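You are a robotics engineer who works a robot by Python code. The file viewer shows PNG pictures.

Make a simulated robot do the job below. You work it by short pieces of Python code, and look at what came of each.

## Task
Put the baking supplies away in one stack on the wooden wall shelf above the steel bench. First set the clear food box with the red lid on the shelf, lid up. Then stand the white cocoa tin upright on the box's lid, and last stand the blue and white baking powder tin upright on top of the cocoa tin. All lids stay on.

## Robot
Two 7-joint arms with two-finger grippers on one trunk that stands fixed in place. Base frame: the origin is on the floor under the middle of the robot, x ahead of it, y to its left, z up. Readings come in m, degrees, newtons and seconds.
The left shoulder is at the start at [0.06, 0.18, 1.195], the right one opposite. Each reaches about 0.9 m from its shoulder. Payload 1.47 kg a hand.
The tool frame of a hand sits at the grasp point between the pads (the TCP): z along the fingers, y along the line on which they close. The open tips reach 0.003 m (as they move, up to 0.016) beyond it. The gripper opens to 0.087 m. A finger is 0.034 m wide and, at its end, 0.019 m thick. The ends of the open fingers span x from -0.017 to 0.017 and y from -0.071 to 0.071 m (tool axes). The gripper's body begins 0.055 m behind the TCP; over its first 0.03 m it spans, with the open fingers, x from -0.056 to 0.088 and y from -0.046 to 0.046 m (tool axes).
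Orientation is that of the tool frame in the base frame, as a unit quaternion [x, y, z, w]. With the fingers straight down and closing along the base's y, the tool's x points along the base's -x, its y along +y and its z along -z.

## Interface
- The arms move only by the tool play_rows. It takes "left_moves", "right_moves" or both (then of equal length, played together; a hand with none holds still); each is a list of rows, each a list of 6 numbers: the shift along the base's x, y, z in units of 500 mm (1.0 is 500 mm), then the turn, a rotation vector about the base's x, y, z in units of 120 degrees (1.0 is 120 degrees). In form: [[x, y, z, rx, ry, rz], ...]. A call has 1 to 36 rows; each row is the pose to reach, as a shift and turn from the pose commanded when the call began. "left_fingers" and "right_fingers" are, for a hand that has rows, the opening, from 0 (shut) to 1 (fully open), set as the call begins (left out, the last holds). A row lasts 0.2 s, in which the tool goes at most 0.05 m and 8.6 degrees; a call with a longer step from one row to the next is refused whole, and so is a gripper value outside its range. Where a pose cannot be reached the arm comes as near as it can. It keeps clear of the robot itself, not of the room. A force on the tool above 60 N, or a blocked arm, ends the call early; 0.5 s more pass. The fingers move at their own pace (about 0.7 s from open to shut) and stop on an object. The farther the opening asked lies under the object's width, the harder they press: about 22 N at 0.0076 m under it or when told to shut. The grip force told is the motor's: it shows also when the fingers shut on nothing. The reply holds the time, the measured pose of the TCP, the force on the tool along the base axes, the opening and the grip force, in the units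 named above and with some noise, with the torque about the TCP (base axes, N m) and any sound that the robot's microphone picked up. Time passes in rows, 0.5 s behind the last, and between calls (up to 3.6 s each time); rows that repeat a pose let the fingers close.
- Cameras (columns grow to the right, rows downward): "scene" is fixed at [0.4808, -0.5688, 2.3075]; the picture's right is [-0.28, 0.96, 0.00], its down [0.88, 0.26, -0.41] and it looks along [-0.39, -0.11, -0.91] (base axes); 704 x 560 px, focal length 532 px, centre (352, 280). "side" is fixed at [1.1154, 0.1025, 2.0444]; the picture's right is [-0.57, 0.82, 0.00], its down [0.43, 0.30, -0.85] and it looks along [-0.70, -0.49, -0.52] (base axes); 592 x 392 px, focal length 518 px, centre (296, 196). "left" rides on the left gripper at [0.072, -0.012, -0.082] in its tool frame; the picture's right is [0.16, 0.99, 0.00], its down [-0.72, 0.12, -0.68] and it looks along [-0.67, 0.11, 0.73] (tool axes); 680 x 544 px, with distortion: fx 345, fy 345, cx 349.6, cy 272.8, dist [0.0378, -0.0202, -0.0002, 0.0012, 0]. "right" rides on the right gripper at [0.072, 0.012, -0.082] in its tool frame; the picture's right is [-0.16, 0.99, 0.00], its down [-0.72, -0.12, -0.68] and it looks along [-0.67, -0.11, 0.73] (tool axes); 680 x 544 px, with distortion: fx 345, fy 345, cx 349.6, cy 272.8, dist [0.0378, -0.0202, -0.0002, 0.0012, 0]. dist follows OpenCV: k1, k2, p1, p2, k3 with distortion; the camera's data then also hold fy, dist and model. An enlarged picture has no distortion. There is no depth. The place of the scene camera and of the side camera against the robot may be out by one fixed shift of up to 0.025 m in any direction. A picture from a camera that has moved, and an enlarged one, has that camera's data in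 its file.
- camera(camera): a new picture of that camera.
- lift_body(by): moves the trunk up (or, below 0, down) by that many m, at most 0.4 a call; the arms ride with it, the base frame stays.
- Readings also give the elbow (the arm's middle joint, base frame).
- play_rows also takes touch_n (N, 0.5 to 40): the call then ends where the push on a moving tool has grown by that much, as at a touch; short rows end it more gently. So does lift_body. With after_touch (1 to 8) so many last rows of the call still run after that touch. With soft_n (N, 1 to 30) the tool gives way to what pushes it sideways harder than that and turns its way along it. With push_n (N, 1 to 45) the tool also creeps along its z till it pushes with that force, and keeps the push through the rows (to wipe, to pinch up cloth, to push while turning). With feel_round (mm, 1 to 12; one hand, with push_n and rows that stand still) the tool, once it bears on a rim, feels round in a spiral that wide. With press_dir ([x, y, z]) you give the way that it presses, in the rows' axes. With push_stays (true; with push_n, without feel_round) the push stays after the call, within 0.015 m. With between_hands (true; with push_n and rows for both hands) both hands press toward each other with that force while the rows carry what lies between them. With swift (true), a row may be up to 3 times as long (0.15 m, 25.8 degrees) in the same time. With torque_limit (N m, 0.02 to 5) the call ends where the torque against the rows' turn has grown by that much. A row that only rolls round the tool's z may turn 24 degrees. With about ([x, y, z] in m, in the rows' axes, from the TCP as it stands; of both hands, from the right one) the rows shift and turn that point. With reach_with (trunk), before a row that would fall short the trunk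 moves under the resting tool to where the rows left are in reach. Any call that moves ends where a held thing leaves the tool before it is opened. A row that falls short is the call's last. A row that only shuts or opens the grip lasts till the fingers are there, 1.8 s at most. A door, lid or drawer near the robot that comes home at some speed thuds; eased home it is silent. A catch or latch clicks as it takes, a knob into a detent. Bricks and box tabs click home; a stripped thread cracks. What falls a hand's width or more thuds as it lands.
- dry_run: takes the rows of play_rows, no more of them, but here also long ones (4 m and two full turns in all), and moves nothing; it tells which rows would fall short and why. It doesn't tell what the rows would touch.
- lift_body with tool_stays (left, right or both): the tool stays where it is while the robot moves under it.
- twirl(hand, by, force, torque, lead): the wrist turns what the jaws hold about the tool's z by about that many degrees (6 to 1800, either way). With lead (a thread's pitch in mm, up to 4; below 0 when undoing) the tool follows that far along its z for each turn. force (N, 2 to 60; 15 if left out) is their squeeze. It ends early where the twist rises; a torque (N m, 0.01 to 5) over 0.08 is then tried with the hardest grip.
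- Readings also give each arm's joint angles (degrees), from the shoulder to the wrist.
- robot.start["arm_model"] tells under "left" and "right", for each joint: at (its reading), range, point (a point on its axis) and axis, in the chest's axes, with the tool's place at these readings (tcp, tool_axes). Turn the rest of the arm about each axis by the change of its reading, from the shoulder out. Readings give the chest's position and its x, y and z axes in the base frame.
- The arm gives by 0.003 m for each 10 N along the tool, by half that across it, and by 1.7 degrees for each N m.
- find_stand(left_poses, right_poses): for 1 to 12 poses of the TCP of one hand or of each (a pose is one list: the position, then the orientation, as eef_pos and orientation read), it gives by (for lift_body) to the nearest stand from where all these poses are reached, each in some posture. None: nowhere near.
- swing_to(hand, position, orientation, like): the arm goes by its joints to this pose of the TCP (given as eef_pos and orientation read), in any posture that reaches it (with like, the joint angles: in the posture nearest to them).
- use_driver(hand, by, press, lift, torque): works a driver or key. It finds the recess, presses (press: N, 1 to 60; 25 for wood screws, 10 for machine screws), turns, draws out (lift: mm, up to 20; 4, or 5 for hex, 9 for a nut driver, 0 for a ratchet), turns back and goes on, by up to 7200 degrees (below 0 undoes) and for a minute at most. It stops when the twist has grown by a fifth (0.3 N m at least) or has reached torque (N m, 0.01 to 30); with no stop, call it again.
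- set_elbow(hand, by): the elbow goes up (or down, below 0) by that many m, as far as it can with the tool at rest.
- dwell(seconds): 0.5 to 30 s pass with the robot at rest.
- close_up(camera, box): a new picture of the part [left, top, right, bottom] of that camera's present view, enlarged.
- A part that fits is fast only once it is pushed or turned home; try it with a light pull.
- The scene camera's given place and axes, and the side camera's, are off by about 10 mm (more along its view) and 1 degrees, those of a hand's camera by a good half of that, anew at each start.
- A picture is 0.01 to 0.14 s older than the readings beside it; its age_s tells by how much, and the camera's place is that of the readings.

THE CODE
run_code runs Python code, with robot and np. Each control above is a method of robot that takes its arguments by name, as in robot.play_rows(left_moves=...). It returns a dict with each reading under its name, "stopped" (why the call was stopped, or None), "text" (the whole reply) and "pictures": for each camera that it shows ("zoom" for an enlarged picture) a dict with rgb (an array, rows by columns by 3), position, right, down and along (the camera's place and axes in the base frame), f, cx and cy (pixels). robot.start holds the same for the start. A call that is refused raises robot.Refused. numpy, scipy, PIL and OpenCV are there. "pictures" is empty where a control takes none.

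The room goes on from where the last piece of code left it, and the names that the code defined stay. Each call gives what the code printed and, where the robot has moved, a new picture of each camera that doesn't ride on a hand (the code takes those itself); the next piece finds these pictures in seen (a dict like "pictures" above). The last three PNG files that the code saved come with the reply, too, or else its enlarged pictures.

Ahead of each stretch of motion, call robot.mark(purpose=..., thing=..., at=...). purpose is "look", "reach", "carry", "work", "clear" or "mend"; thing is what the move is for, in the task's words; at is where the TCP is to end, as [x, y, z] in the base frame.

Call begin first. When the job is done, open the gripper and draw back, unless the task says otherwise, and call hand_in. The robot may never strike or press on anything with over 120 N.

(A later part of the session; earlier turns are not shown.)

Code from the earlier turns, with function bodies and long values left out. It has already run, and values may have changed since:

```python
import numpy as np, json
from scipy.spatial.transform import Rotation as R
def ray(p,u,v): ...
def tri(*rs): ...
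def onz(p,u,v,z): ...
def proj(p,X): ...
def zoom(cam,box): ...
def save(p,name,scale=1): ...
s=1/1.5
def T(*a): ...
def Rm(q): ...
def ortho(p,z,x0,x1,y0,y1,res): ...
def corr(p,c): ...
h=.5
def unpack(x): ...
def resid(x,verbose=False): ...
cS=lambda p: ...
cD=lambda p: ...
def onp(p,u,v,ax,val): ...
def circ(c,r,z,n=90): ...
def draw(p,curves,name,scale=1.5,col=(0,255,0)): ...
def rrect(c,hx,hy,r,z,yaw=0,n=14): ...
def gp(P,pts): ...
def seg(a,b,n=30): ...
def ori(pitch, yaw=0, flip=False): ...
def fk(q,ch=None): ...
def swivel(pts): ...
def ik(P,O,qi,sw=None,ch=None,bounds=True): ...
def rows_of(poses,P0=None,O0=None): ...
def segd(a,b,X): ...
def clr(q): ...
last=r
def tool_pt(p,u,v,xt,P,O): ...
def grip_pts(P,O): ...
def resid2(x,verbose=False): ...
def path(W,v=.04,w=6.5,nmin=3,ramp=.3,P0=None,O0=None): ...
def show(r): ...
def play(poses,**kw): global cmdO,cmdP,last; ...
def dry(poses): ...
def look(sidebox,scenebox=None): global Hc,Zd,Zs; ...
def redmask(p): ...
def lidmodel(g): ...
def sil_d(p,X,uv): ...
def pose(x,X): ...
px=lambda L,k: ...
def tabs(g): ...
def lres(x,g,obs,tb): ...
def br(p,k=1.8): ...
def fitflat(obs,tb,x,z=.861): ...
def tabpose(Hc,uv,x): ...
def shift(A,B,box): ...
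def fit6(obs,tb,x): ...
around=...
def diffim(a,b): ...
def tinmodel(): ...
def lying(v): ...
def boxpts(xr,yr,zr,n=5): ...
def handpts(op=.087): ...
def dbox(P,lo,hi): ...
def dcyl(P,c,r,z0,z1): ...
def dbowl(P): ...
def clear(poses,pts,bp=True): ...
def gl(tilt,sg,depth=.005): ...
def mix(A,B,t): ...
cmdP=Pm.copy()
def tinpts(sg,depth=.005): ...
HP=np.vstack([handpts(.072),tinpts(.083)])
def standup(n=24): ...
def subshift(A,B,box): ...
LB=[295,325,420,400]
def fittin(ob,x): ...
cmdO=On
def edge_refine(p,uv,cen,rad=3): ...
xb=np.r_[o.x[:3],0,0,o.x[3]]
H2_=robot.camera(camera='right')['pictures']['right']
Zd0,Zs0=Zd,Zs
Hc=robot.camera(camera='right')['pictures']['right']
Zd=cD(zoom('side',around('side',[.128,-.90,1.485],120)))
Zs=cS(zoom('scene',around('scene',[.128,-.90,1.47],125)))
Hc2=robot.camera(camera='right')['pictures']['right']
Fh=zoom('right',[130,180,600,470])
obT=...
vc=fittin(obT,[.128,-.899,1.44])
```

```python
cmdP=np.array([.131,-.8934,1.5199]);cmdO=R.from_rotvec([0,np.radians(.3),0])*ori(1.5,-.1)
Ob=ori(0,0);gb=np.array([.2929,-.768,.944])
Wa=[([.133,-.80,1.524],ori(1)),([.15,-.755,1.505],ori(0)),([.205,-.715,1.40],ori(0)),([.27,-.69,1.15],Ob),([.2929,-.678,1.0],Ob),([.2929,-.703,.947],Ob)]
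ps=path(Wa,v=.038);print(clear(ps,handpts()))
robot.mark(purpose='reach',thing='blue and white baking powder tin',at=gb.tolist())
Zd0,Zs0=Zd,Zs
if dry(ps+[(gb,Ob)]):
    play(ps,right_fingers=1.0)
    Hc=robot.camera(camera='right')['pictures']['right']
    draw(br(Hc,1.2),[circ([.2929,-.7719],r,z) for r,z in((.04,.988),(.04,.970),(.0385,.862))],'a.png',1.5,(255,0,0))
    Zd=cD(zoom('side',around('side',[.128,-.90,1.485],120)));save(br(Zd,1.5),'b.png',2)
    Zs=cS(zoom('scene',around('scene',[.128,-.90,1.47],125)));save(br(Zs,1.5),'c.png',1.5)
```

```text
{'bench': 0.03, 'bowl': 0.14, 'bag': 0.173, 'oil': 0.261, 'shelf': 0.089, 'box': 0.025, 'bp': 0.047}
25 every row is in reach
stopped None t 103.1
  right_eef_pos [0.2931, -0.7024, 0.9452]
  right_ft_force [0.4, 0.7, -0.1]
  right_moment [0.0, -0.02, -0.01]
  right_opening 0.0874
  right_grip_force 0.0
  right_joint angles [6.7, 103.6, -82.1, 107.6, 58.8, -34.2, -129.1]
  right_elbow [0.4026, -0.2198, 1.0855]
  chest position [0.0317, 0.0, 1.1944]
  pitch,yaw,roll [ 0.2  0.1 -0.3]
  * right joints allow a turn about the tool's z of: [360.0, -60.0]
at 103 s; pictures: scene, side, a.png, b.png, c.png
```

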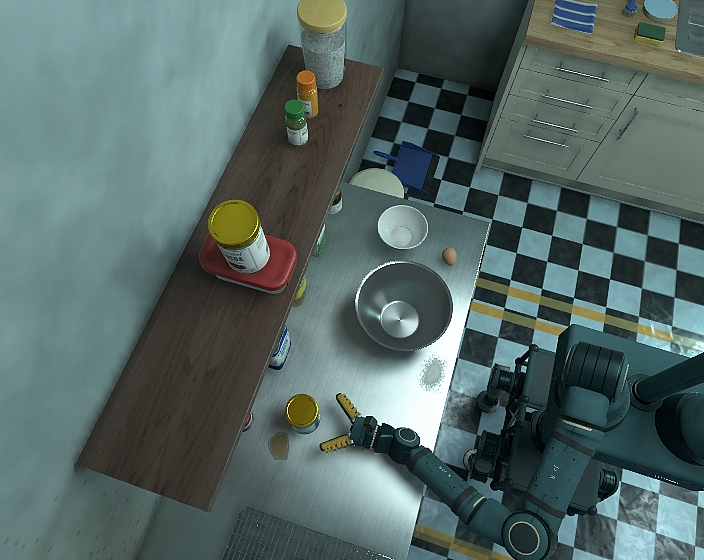

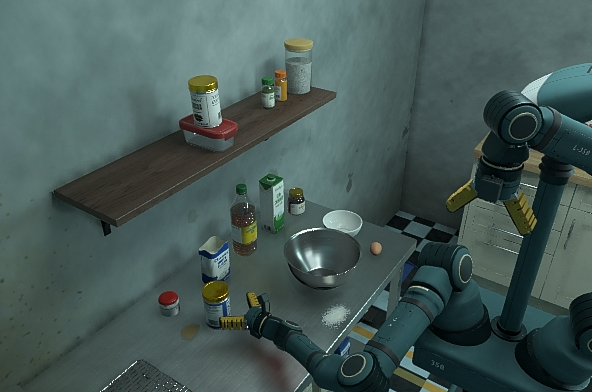

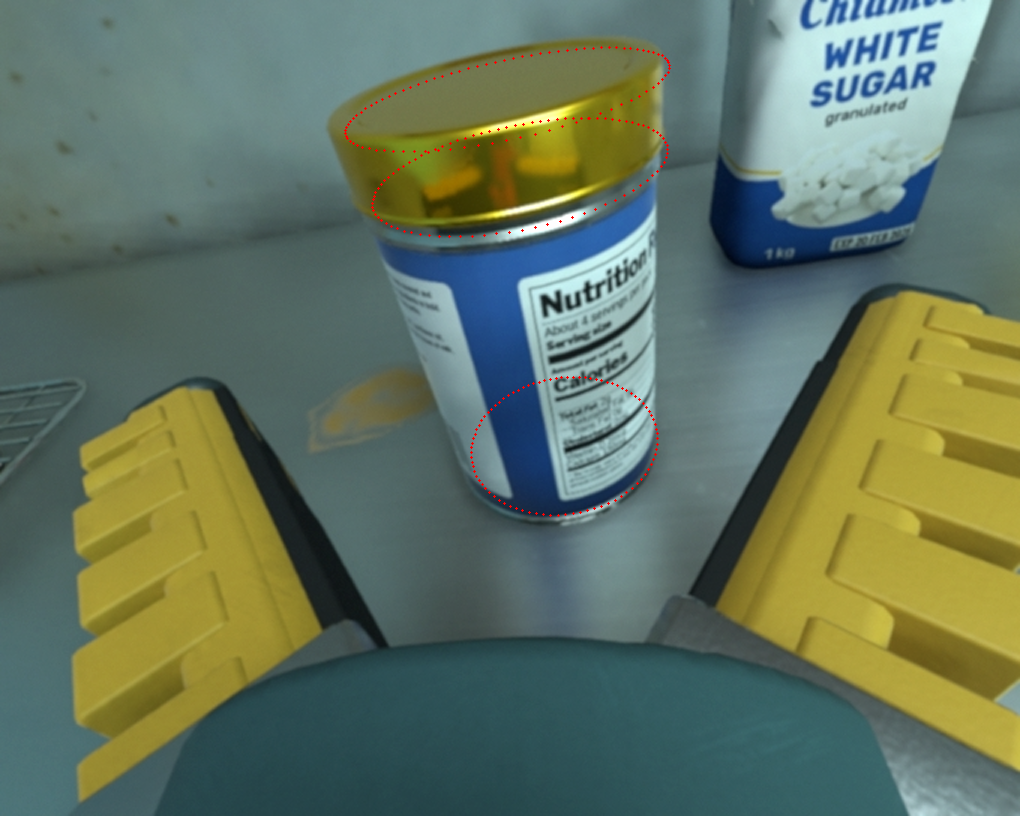

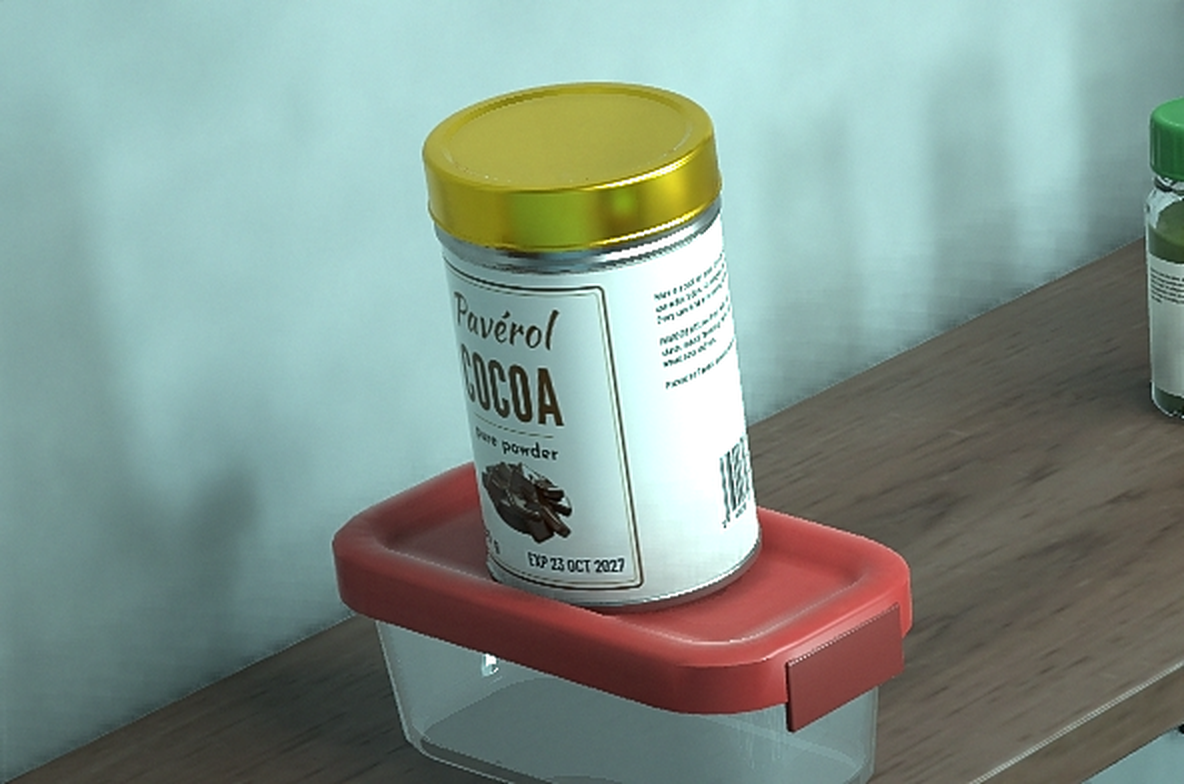

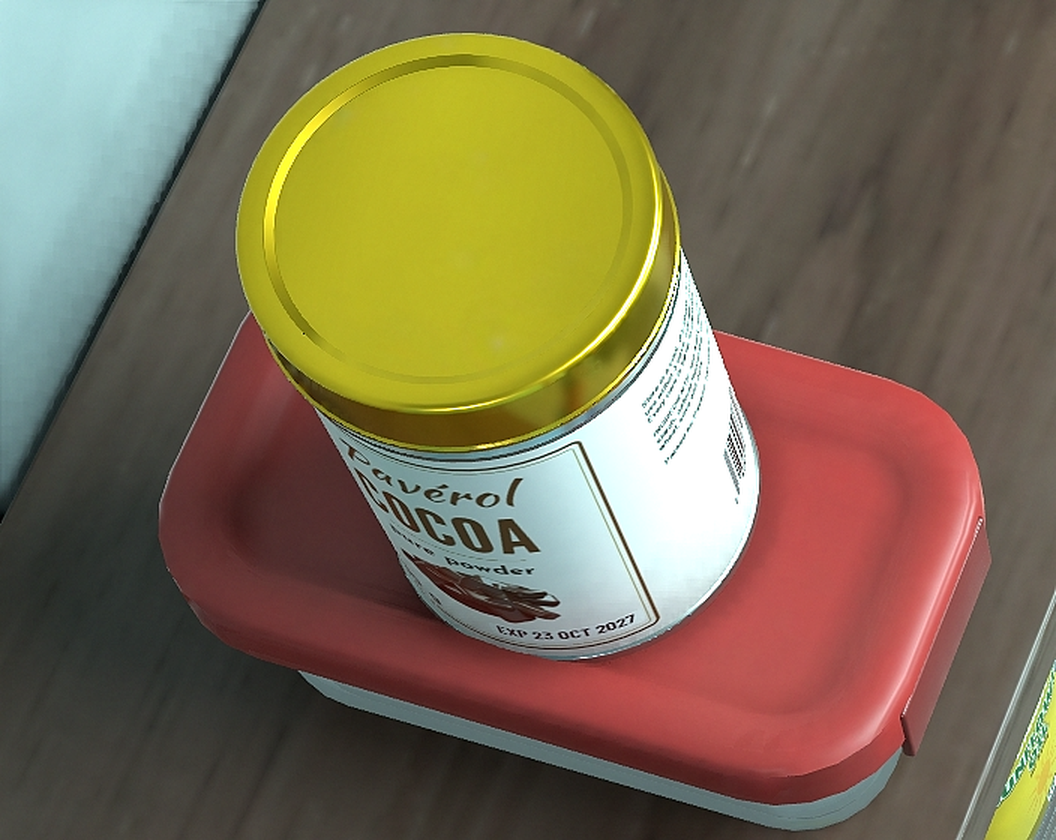

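```python
Zd_c,Zs_c=Zd,Zs
cmdP=cmdP+[.0002,.0005,-.001]
gb=np.array([.2932,-.768,.944])
r=play(path([(gb,Ob)],v=.014),touch_n=3)
if not r['stopped']:
    play([(cmdP,cmdO)],right_fingers=0.05/.087)
look(around('side',[.29,-.76,.93],130),around('scene',[.29,-.74,.95],150));save(br(Zd)['rgb'],'b.png',2);save(br(Hc,1.3),'a.png',1.5)
```

```text
stopped None t 106.4
  right_eef_pos [0.2924, -0.7676, 0.9435]
  right_ft_force [0.2, -0.1, 0.0]
  right_moment [0.0, 0.0, -0.02]
  right_opening 0.0874
  right_grip_force 0.0
  right_joint angles [16.2, 102.0, -86.3, 96.3, 57.5, -31.7, -131.1]
  right_elbow [0.3895, -0.2795, 1.0763]
  chest position [0.0316, 0.0002, 1.1943]
  pitch,yaw,roll [ 0.2 -0.1 -0.3]
  * right joints allow a turn about the tool's z of: [360.0, -60.0]
stopped None t 107.4
  right_eef_pos [0.2925, -0.7677, 0.9435]
  right_ft_force [0.5, 1.0, -0.7]
  right_moment [0.01, 0.02, -0.01]
  right_opening 0.0702
  right_grip_force 21.8
  right_joint angles [16.2, 102.1, -86.3, 96.3, 57.6, -31.7, -131.3]
  right_elbow [0.3895, -0.2795, 1.0763]
  chest position [0.0316, 0.0001, 1.1943]
  pitch,yaw,roll [ 0.2  0.1 -0.3]
  * right joints allow a turn about the tool's z of: [360.0, -60.0]
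at 107 s; pictures: scene, side, c.png, b.png, a.png
```

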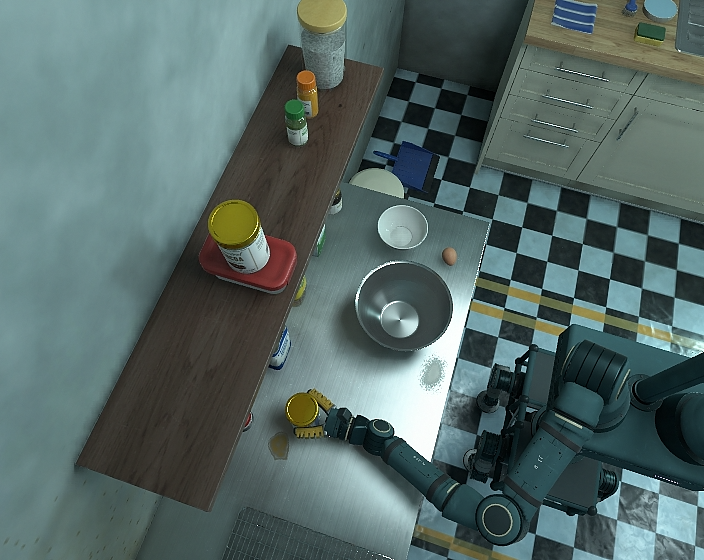

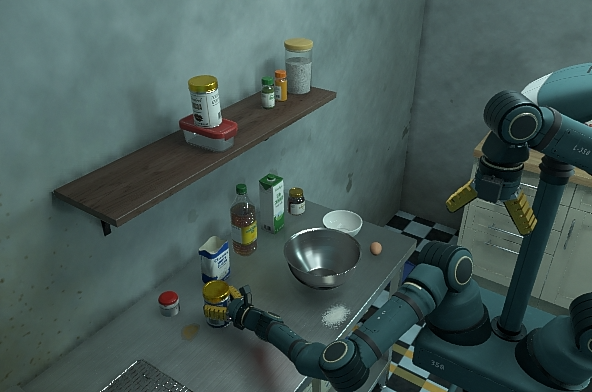

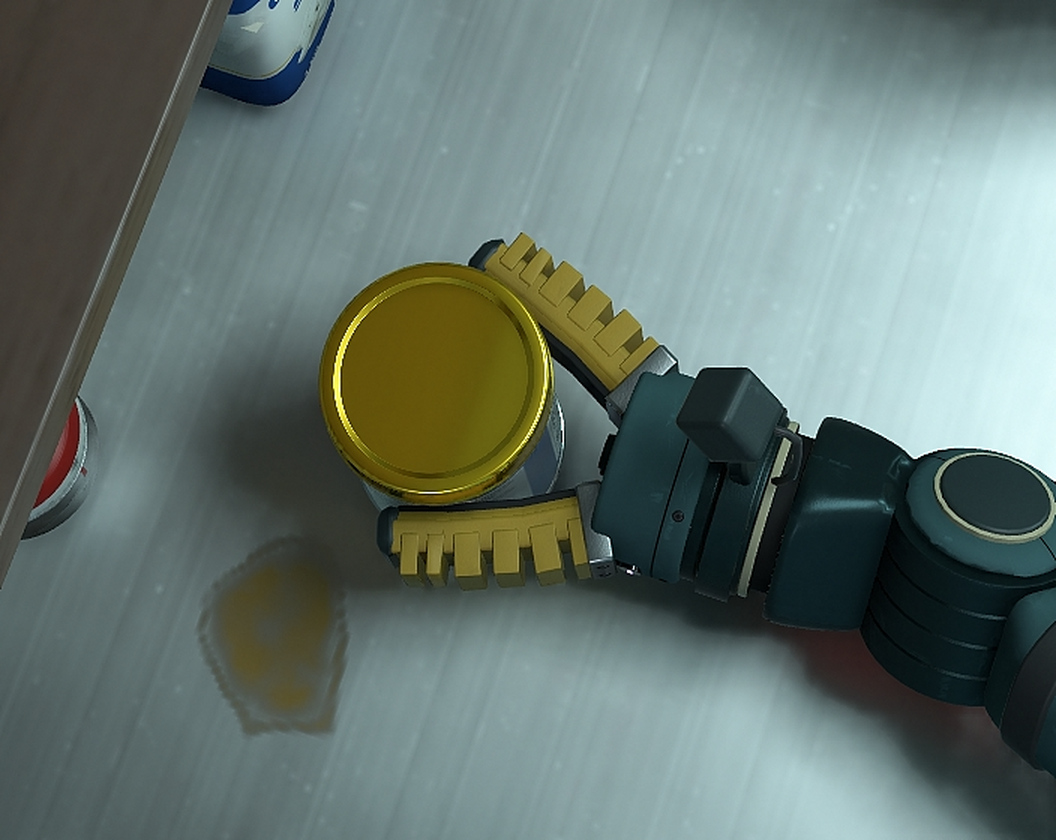

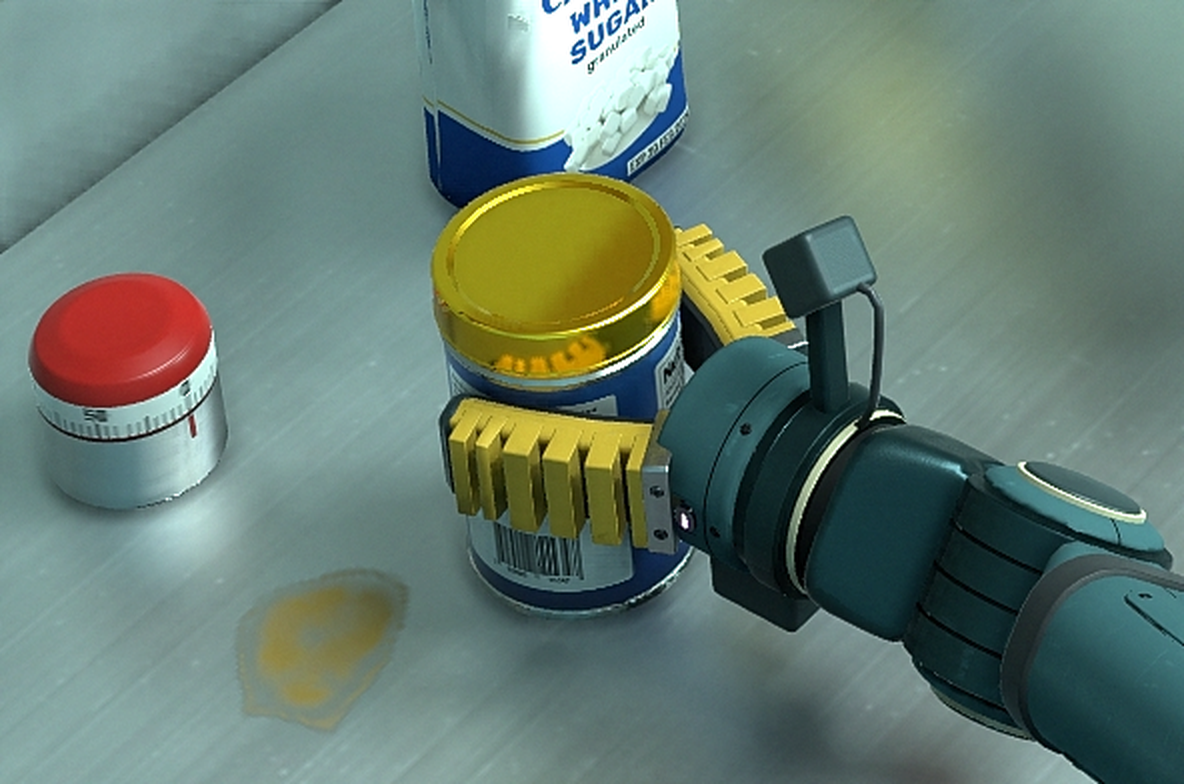

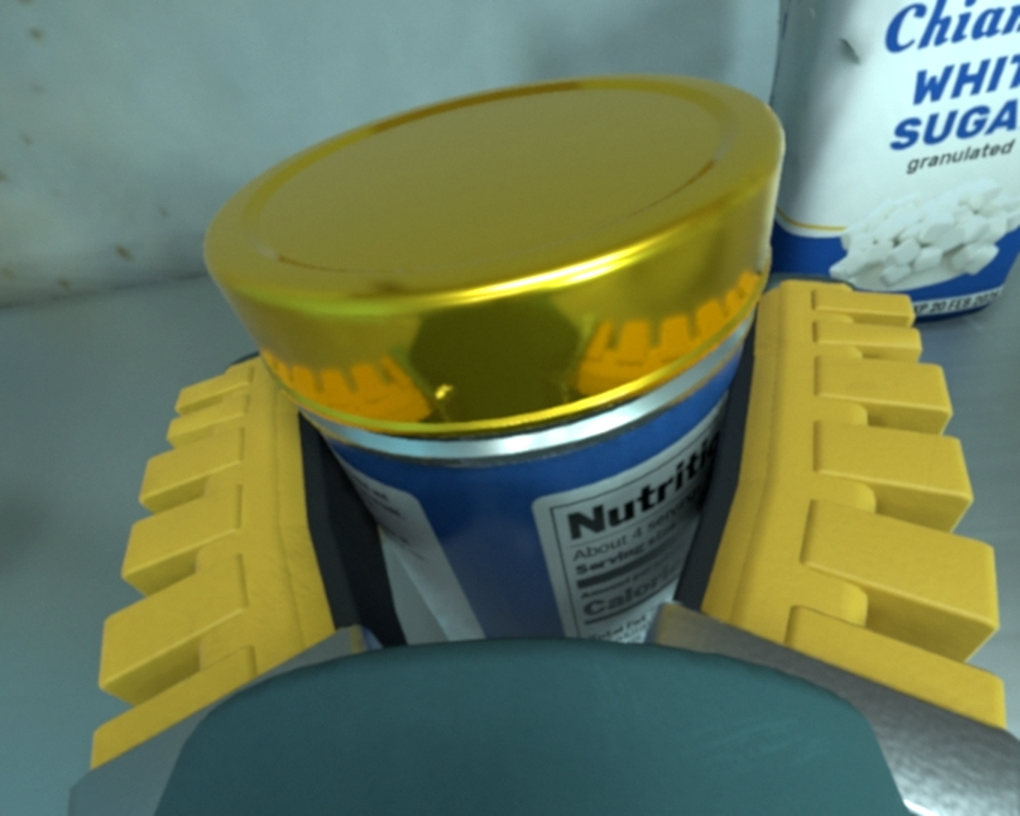

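```python
Pm=np.array(last['right_eef_pos']);tc=T((Zs,436,376,s),(Zd,556,254,h));print(tc,Ob.inv().apply(tc[0]-Pm))
H1=robot.camera(camera='right')['pictures']['right'];LB=[350,320,450,415]
print(last['trunk travel left (down, up)'])
robot.mark(purpose='carry',thing='blue and white baking powder tin',at=[.136,-.893,1.648])
up=float(last['trunk travel left (down, up)'][1])-.001
r=robot.lift_body(by=up);show(r);last=r
cmdP=cmdP+[0,0,up];print(cmdP)
Hc=robot.camera(camera='right')['pictures']['right'];print(subshift(H1,Hc,LB));save(diffim(H1,Hc),'a.png',1.5)
```

```text
(array([ 0.2904, -0.7724,  0.9883]), [np.float64(8.660062814473095e-06), np.float64(8.660062814445397e-06)]) [0.0448 0.0021 0.0047]
[-0.194, 0.036]
stopped None t 108.5
  right_eef_pos [0.2938, -0.7691, 0.9771]
  right_ft_force [0.7, -0.1, -3.7]
  right_moment [0.0, -0.01, 0.01]
  right_opening 0.0702
  right_grip_force 21.8
  right_joint angles [16.2, 101.6, -86.0, 96.4, 57.4, -32.0, -131.5]
  right_elbow [0.3917, -0.2828, 1.1117]
  chest position [0.0317, -0.0007, 1.2298]
  pitch,yaw,roll [ 0.3  0.  -0.3]
[ 0.2932 -0.768   0.979 ]
(-0.0, -0.01, 0.99)
at 109 s; pictures: scene, side, a.png
```

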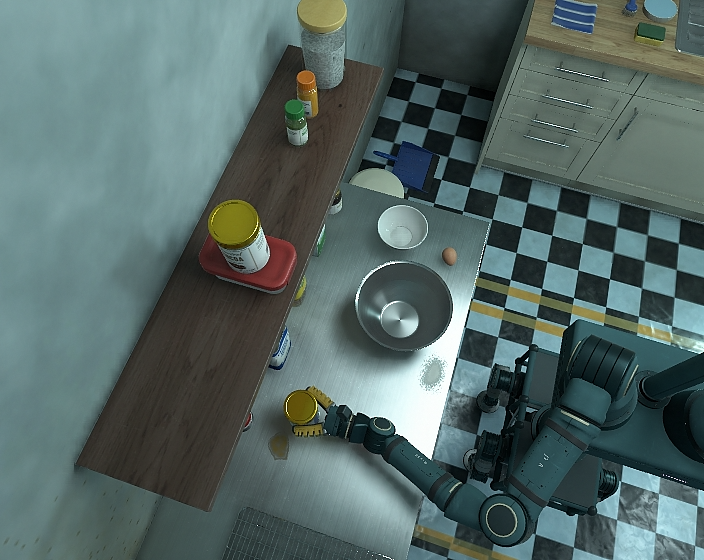

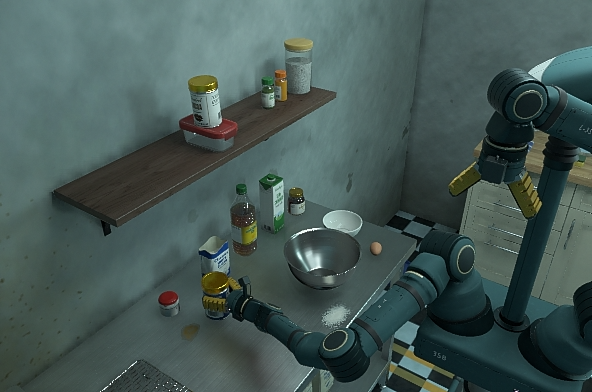

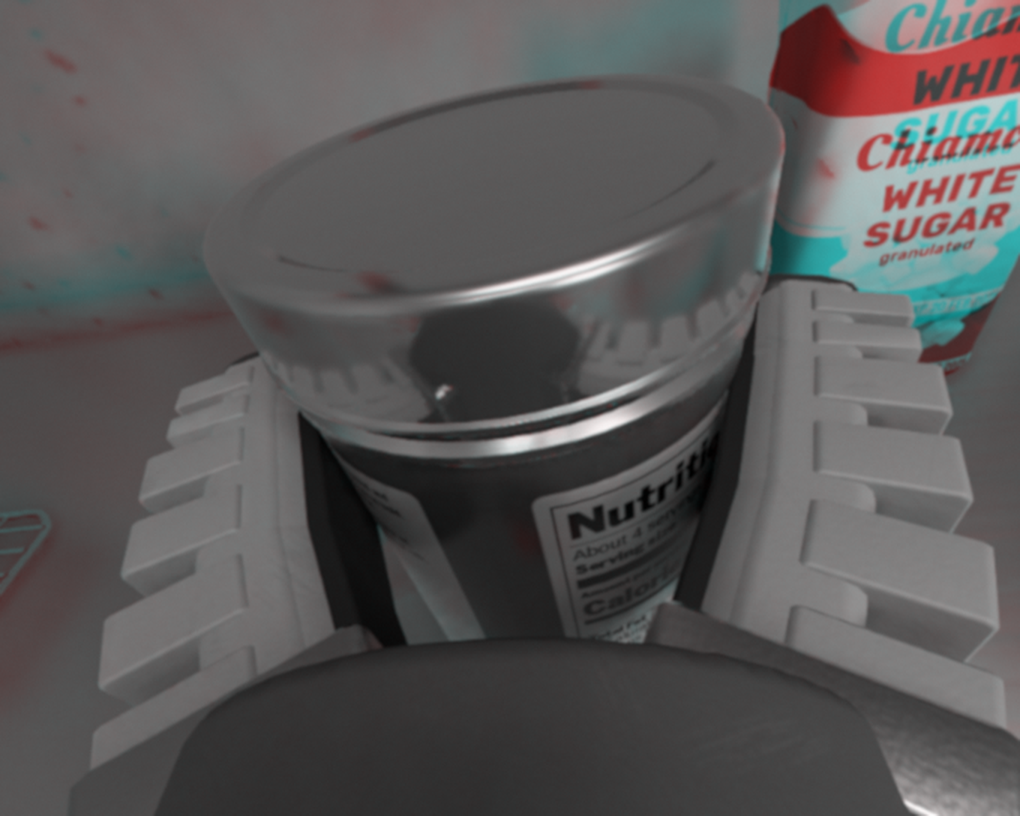

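```python
tp=np.array([.285,-.722,1.022]);ps=[((cmdP+tp)/2,ori(.5)),(tp,ori(1))]
play(ps)
Hc=robot.camera(camera='right')['pictures']['right'];print(subshift(H1,Hc,LB));save(diffim(H1,Hc),'a.png',1.5)
obT=[(Zd_c,px([(488,565),(590,606),(640,603),(700,591),(745,566),(761,540),(422,150),(440,118),(500,93),(590,81),(660,88),(700,104),(716,130)],h)),(Zs_c,px([(237,235),(257,150),(330,73),(465,32),(580,62),(645,130),(678,215),(420,598),(580,659),(640,646),(700,607),(745,545),(760,475)],s))]
vc=fittin(obT,[.128,-.899,1.44])
Of=R.from_rotvec([0,np.radians(2.8),0])*ori(0)
for nm,Wb in (('A',[([.25,-.715,1.35],ori(6,2)),([.245,-.72,1.52],ori(6,2)),([.225,-.755,1.635],ori(4,2)),([.18,-.815,1.668],mix(ori(2,1),Of,.5)),([.137,-.892,1.660],Of)]),
              ('B',[([.27,-.715,1.35],ori(6,0)),([.28,-.725,1.50],ori(6,0)),([.265,-.78,1.63],ori(4,0)),([.215,-.835,1.666],mix(ori(2,0),Of,.5)),([.137,-.892,1.660],Of)])):
    Wa=[([.27,-.715,1.12],ori(4)),([.26,-.715,1.22],ori(6,1))]
    pb=path(Wb,v=.022,P0=Wa[-1][0],O0=Wa[-1][1]);print(nm,len(pb),clear(pb,HP,False),min(dcyl(O.apply(HP)+P,np.array([.133,-.8975]),.04,1.43,1.567) for P,O in pb))
    dry(Wa+pb+[([.137,-.892,1.645],Of)])
```

```text
stopped None t 109.5
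  right_eef_pos [0.2855, -0.7227, 1.0211]
  right_ft_force [0.2, -0.1, -2.9]
  right_moment [0.02, 0.01, 0.0]
  right_opening 0.0702
  right_grip_force 22.0
  right_joint angles [7.9, 97.5, -84.3, 110.0, 48.3, -35.6, -124.8]
  right_elbow [0.4097, -0.2444, 1.1497]
  chest position [0.0317, -0.0008, 1.2299]
  pitch,yaw,roll [ 0.9 -0.1 -0.2]
  * right joints allow a turn about the tool's z of: [360.0, -80.0]
(-0.04, -0.11, 0.99)
tin bottom [ 0.1273 -0.8972  1.438 ] top [ 0.133  -0.8974  1.5654] tilt x,y [0.0732 2.545 ] res 0.59
A 32 {'bench': 0.274, 'bowl': 0.218, 'bag': 0.178, 'oil': 0.251, 'shelf': 0.042, 'box': 0.075} 0.008163299384515987
35 every row is in reach
B 32 {'bench': 0.274, 'bowl': 0.218, 'bag': 0.178, 'oil': 0.252, 'shelf': 0.042, 'box': 0.088} 0.008163299384515987
35 every row is in reach
at 110 s; pictures: scene, side, a.png
```

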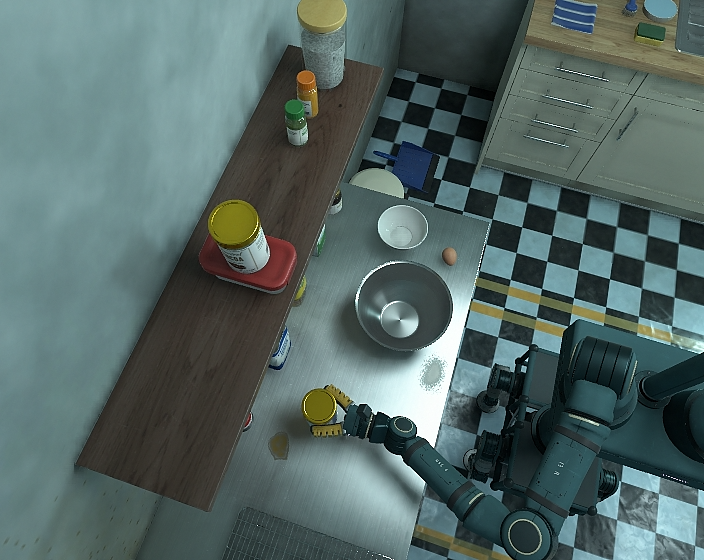

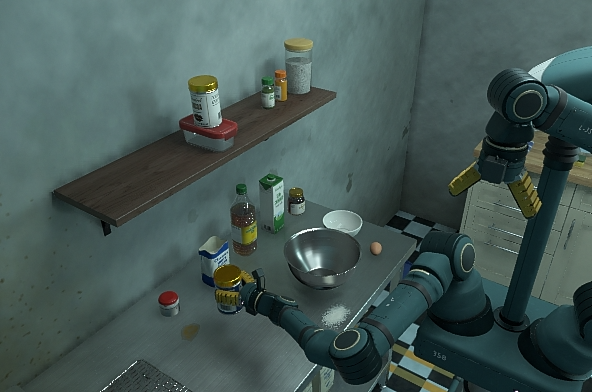

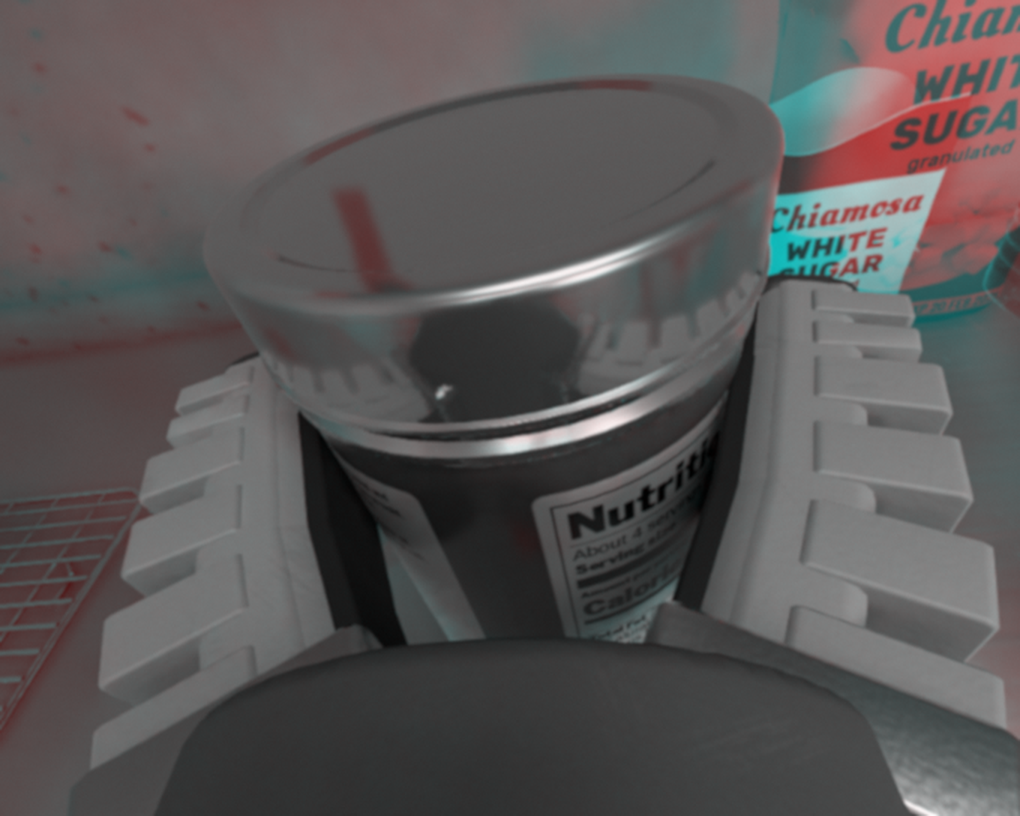

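```python
Of=R.from_rotvec([0,np.radians(2.6),0])*ori(0)
Wa=[([.275,-.715,1.12],ori(4)),([.27,-.715,1.25],ori(6))]
Wb=[([.272,-.715,1.36],ori(6,0)),([.28,-.725,1.50],ori(6,0)),([.265,-.78,1.635],ori(4,0)),([.215,-.832,1.671],mix(ori(2,0),Of,.5)),([.138,-.892,1.663],Of)]
pa=path(Wa,v=.022);pb=path(Wb,v=.021,P0=Wa[-1][0],O0=Wa[-1][1])
if dry(Wa+pb):
    r=play(pa)
    Hc=robot.camera(camera='right')['pictures']['right'];sh=subshift(H1,Hc,LB);print(sh)
    if not r['stopped'] and np.hypot(*sh[:2])<.6 and sh[2]>.8 and dry(pb):
        r=play(pb)
    look(around('side',[.13,-.88,1.55],190),around('scene',[.13,-.88,1.57],210));save(br(Zd,1.4),'b.png',2);save(diffim(H1,Hc),'a.png',1.5);print(subshift(H1,Hc,LB))
```

```text
34 every row is in reach
stopped None t 113.0
  right_eef_pos [0.2695, -0.7147, 1.2498]
  right_ft_force [0.2, -0.3, -2.8]
  right_moment [0.0, -0.01, 0.02]
  right_opening 0.0702
  right_grip_force 21.9
  right_joint angles [-8.0, 63.5, -101.1, 122.2, 9.0, -31.7, -125.1]
  right_elbow [0.3849, -0.2298, 1.3906]
  chest position [0.0309, -0.0003, 1.2297]
  pitch,yaw,roll [ 6.3  0.  -0.1]
  * right joints allow a turn about the tool's z of: [360.0, -140.0]
(-0.12, -0.27, 0.96)
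32 every row is in reach
stopped None t 119.6
  right_eef_pos [0.1381, -0.8928, 1.6622]
  right_ft_force [-0.1, 0.1, -3.2]
  right_moment [0.04, -0.01, 0.02]
  right_opening 0.0702
  right_grip_force 22.3
  right_joint angles [51.9, 12.9, -39.9, 41.3, -5.9, 18.9, -168.7]
  right_elbow [0.1072, -0.3941, 1.5215]
  chest position [0.0307, -0.0004, 1.2295]
  pitch,yaw,roll [-0.  -0.1  2.4]
  * right joints allow a turn about the tool's z of: [360.0, -10.0]
(-0.06, -0.73, 0.92)
at 120 s; pictures: scene, side, c.png, b.png, a.png
```

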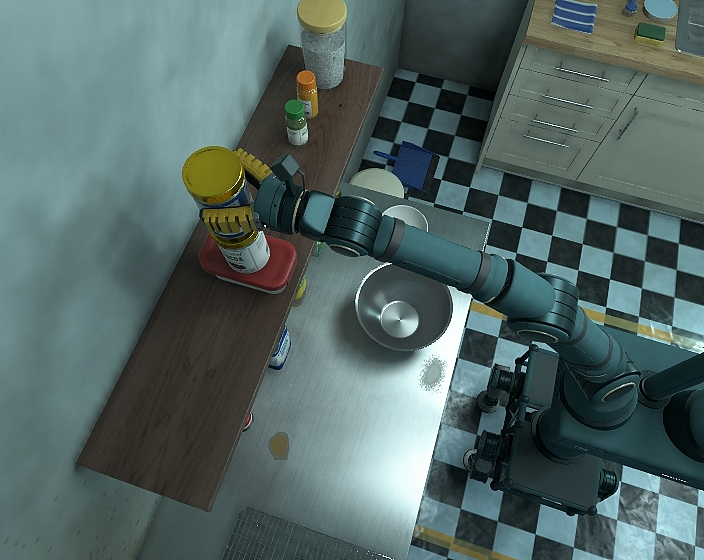

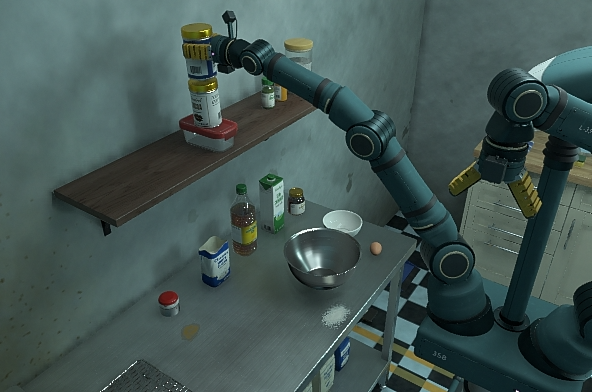

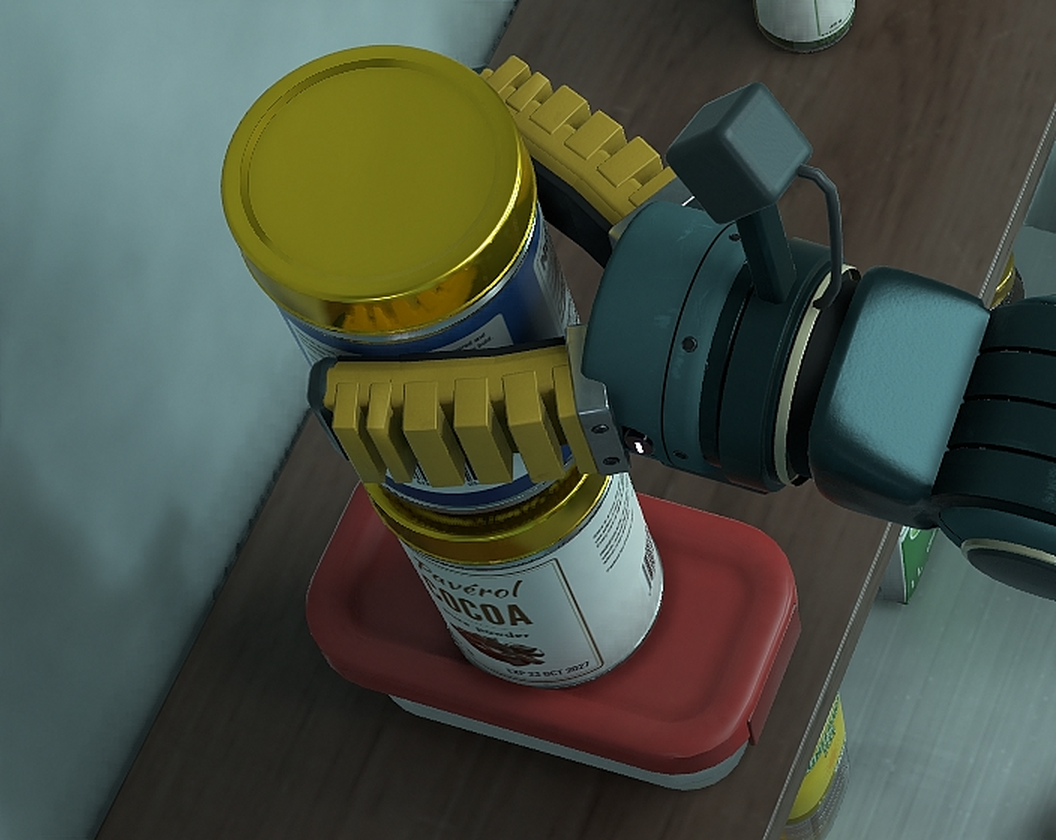

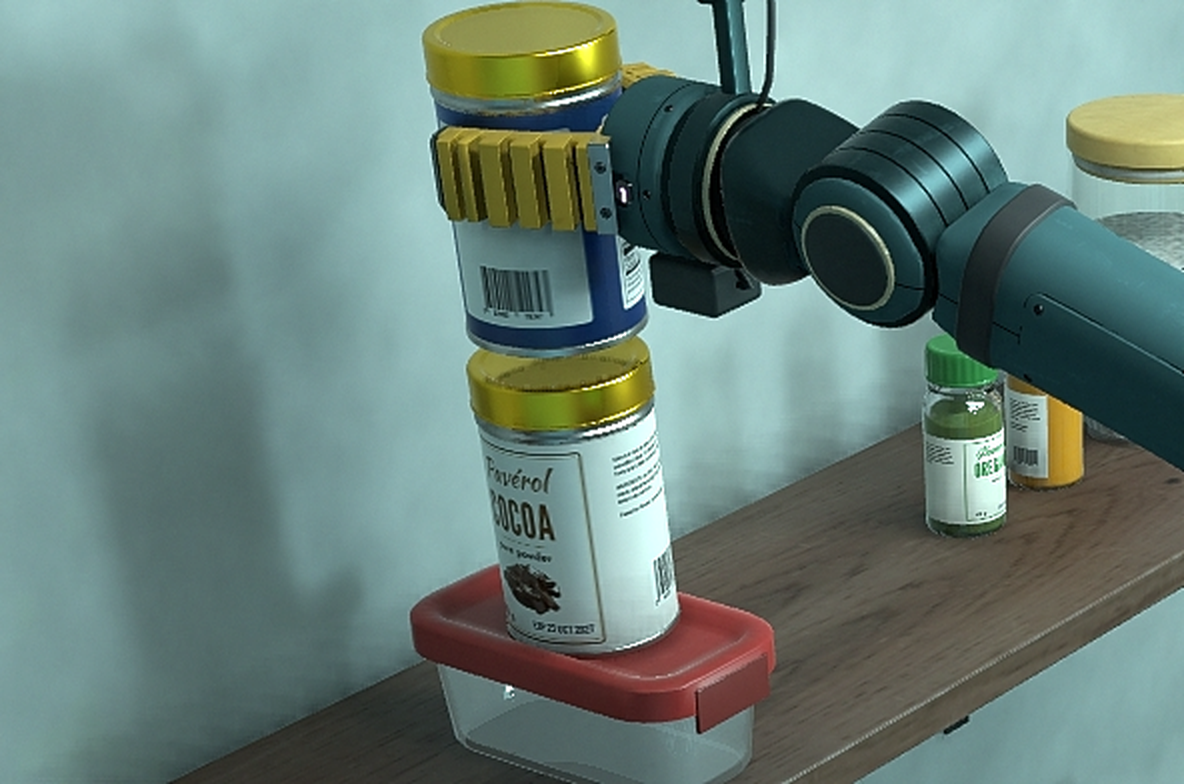

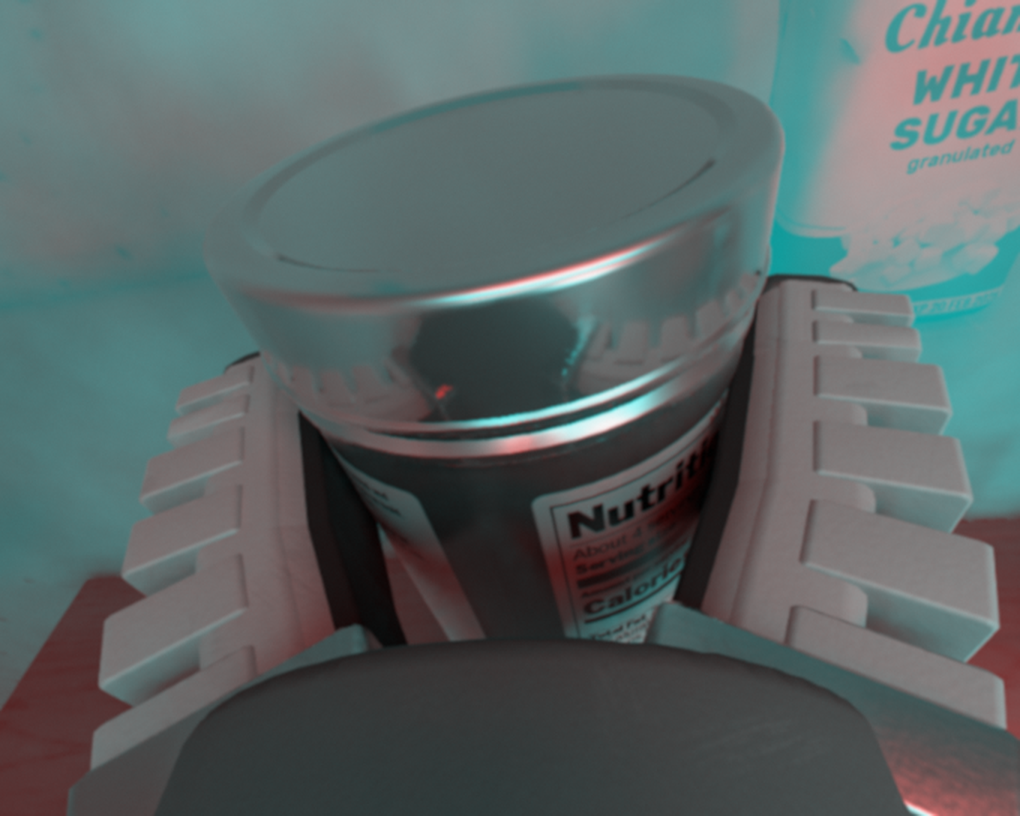

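```python
Pm=np.array(last['right_eef_pos'])
ob=[(Zd,px([(467,332),(485,350),(520,357),(560,358),(600,351),(635,336),(649,315),(422,42),(437,19),(470,6),(530,0),(585,4),(610,15)],h)),(Zs,px([(221,190),(238,120),(295,66),(390,44),(460,62),(510,115),(535,180),(400,500),(440,513),(480,514),(520,503),(560,480)],s))]
v=fittin(ob,[.133,-.897,1.58]);print('base - cocoa top',v[:3]-pose(vc,[0,0,.1275]), 'base-TCP',v[:3]-Pm)
Z2d=cD(zoom('side',around('side',[.133,-.897,1.57],98)));Z2s=cS(zoom('scene',around('scene',[.133,-.897,1.57],118)))
cur=[pose(v,tinmodel()),pose(vc,tinmodel())]
draw(br(Z2d,1.4),cur,'a.png',2,(255,0,0));draw(br(Z2s,1.4),cur,'b.png',1.5,(255,0,0))
```

```text
tin bottom [ 0.1336 -0.8956  1.5804] top [ 0.138  -0.8963  1.7078] tilt x,y [0.3441 1.9577] res 0.56
base - cocoa top [0.0007 0.0018 0.015 ] base-TCP [-0.0045 -0.0028 -0.0818]
at 120 s; pictures: a.png, b.png
```

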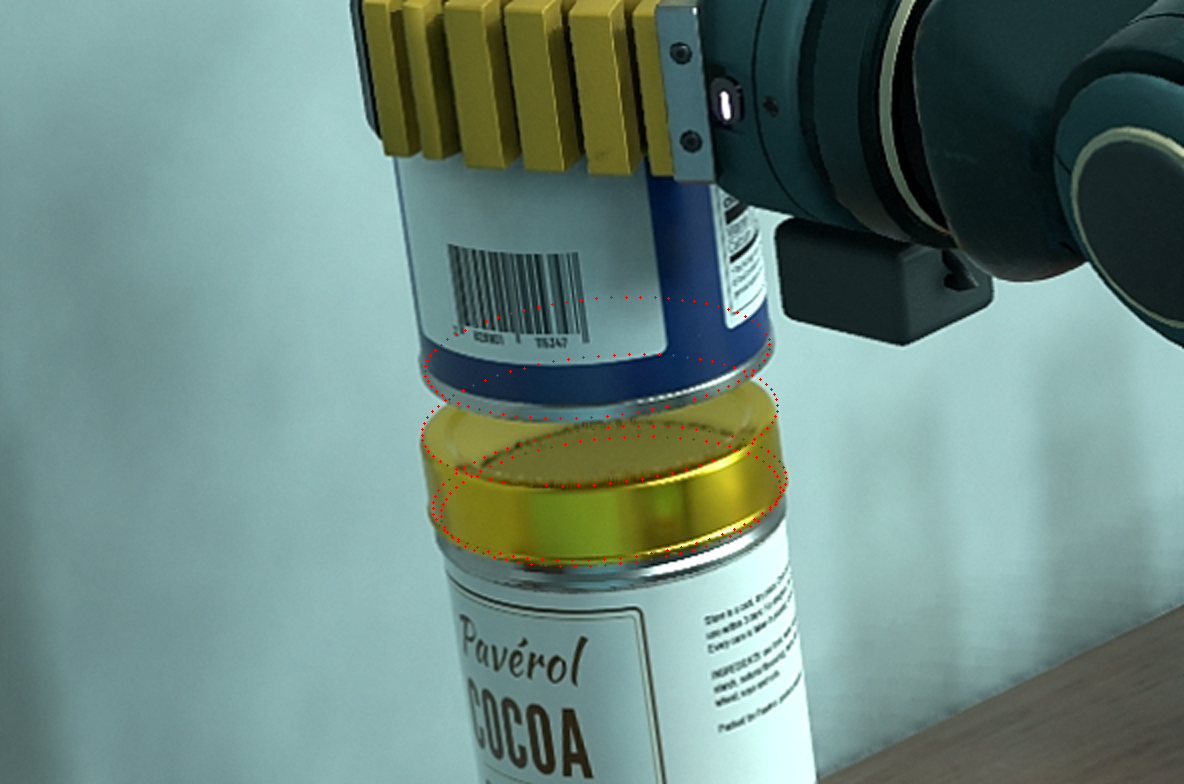

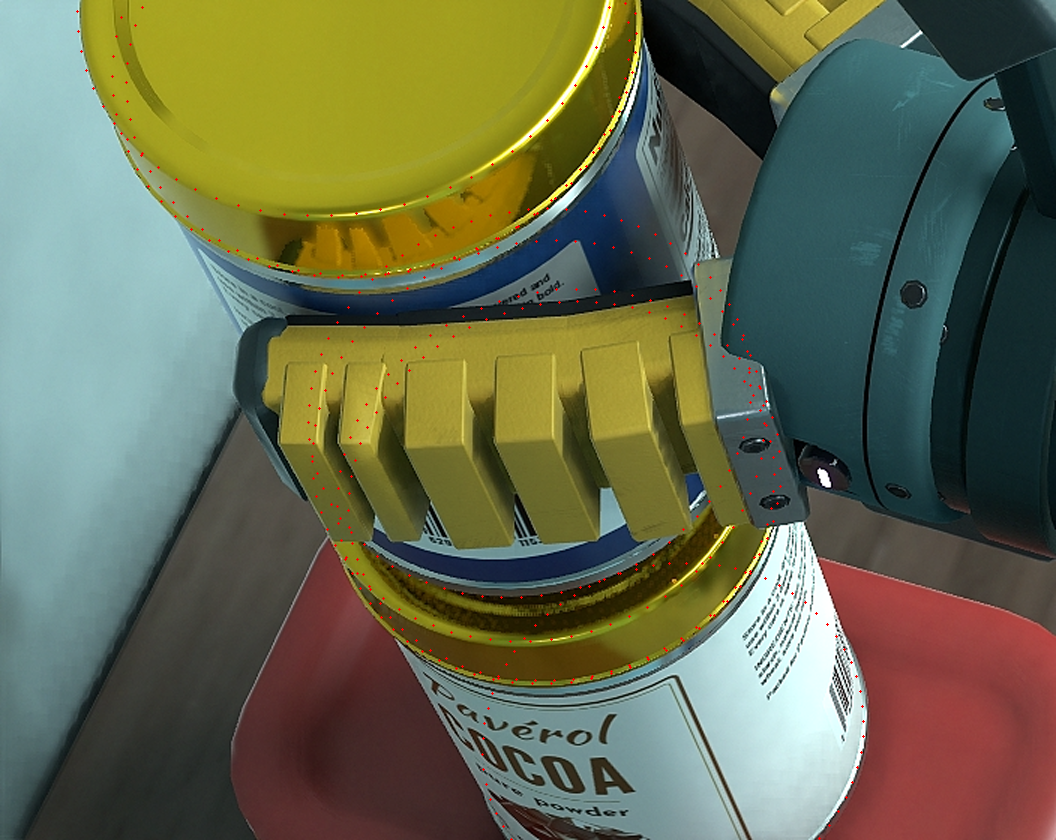

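```python
tp=cmdP+[-.0017,-.0015,-.0105]
ps=path([(tp,cmdO)],v=.004)+[(tp+[0,0,-d],cmdO) for d in np.arange(.001,.0095,.0008)]
Z3d=cD(zoom('side',around('side',[.13,-.89,1.54],215)));Z3s=cS(zoom('scene',around('scene',[.13,-.88,1.57],210)))
if dry(ps):
    Ok=cmdO;r=play(ps,touch_n=2.5);cmdO=Ok
    look(around('side',[.13,-.89,1.54],215),around('scene',[.13,-.88,1.57],210));print(subshift(H1,Hc,LB))
    save(diffim(br(Z3d,1.4),br(Zd,1.4)),'b.png',2);save(diffim(Z3s,Zs),'c.png',1.5)
    Z2d=cD(zoom('side',around('side',[.133,-.897,1.57],98)));save(br(Z2d,1.4),'a.png',2)
```

```text
16 every row is in reach
stopped stopped in row 12 (right hand): the force on the tool changed by as much as was asked; the commanded pose now lies on the row's line, as far along as the tool got t 122.6
  right_eef_pos [0.1366, -0.894, 1.6481]
  right_ft_force [0.6, -0.1, -2.6]
  right_moment [0.02, 0.04, 0.04]
  right_opening 0.0702
  right_grip_force 21.7
  right_joint angles [52.8, 11.2, -35.9, 46.1, -14.8, 15.6, -162.6]
  right_elbow [0.1024, -0.3875, 1.5276]
  chest position [0.0307, -0.0001, 1.2296]
  pitch,yaw,roll [-0.   0.   2.5]
  * right joints allow a turn about the tool's z of: [360.0, -20.0]
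  * stopped in row 12 (right hand): the force on the tool changed by as much as was asked; the commanded pose now lies on the row's line, as far along as the tool got
(-0.18, -1.12, 0.92)
at 123 s; pictures: scene, side, b.png, c.png, a.png
```

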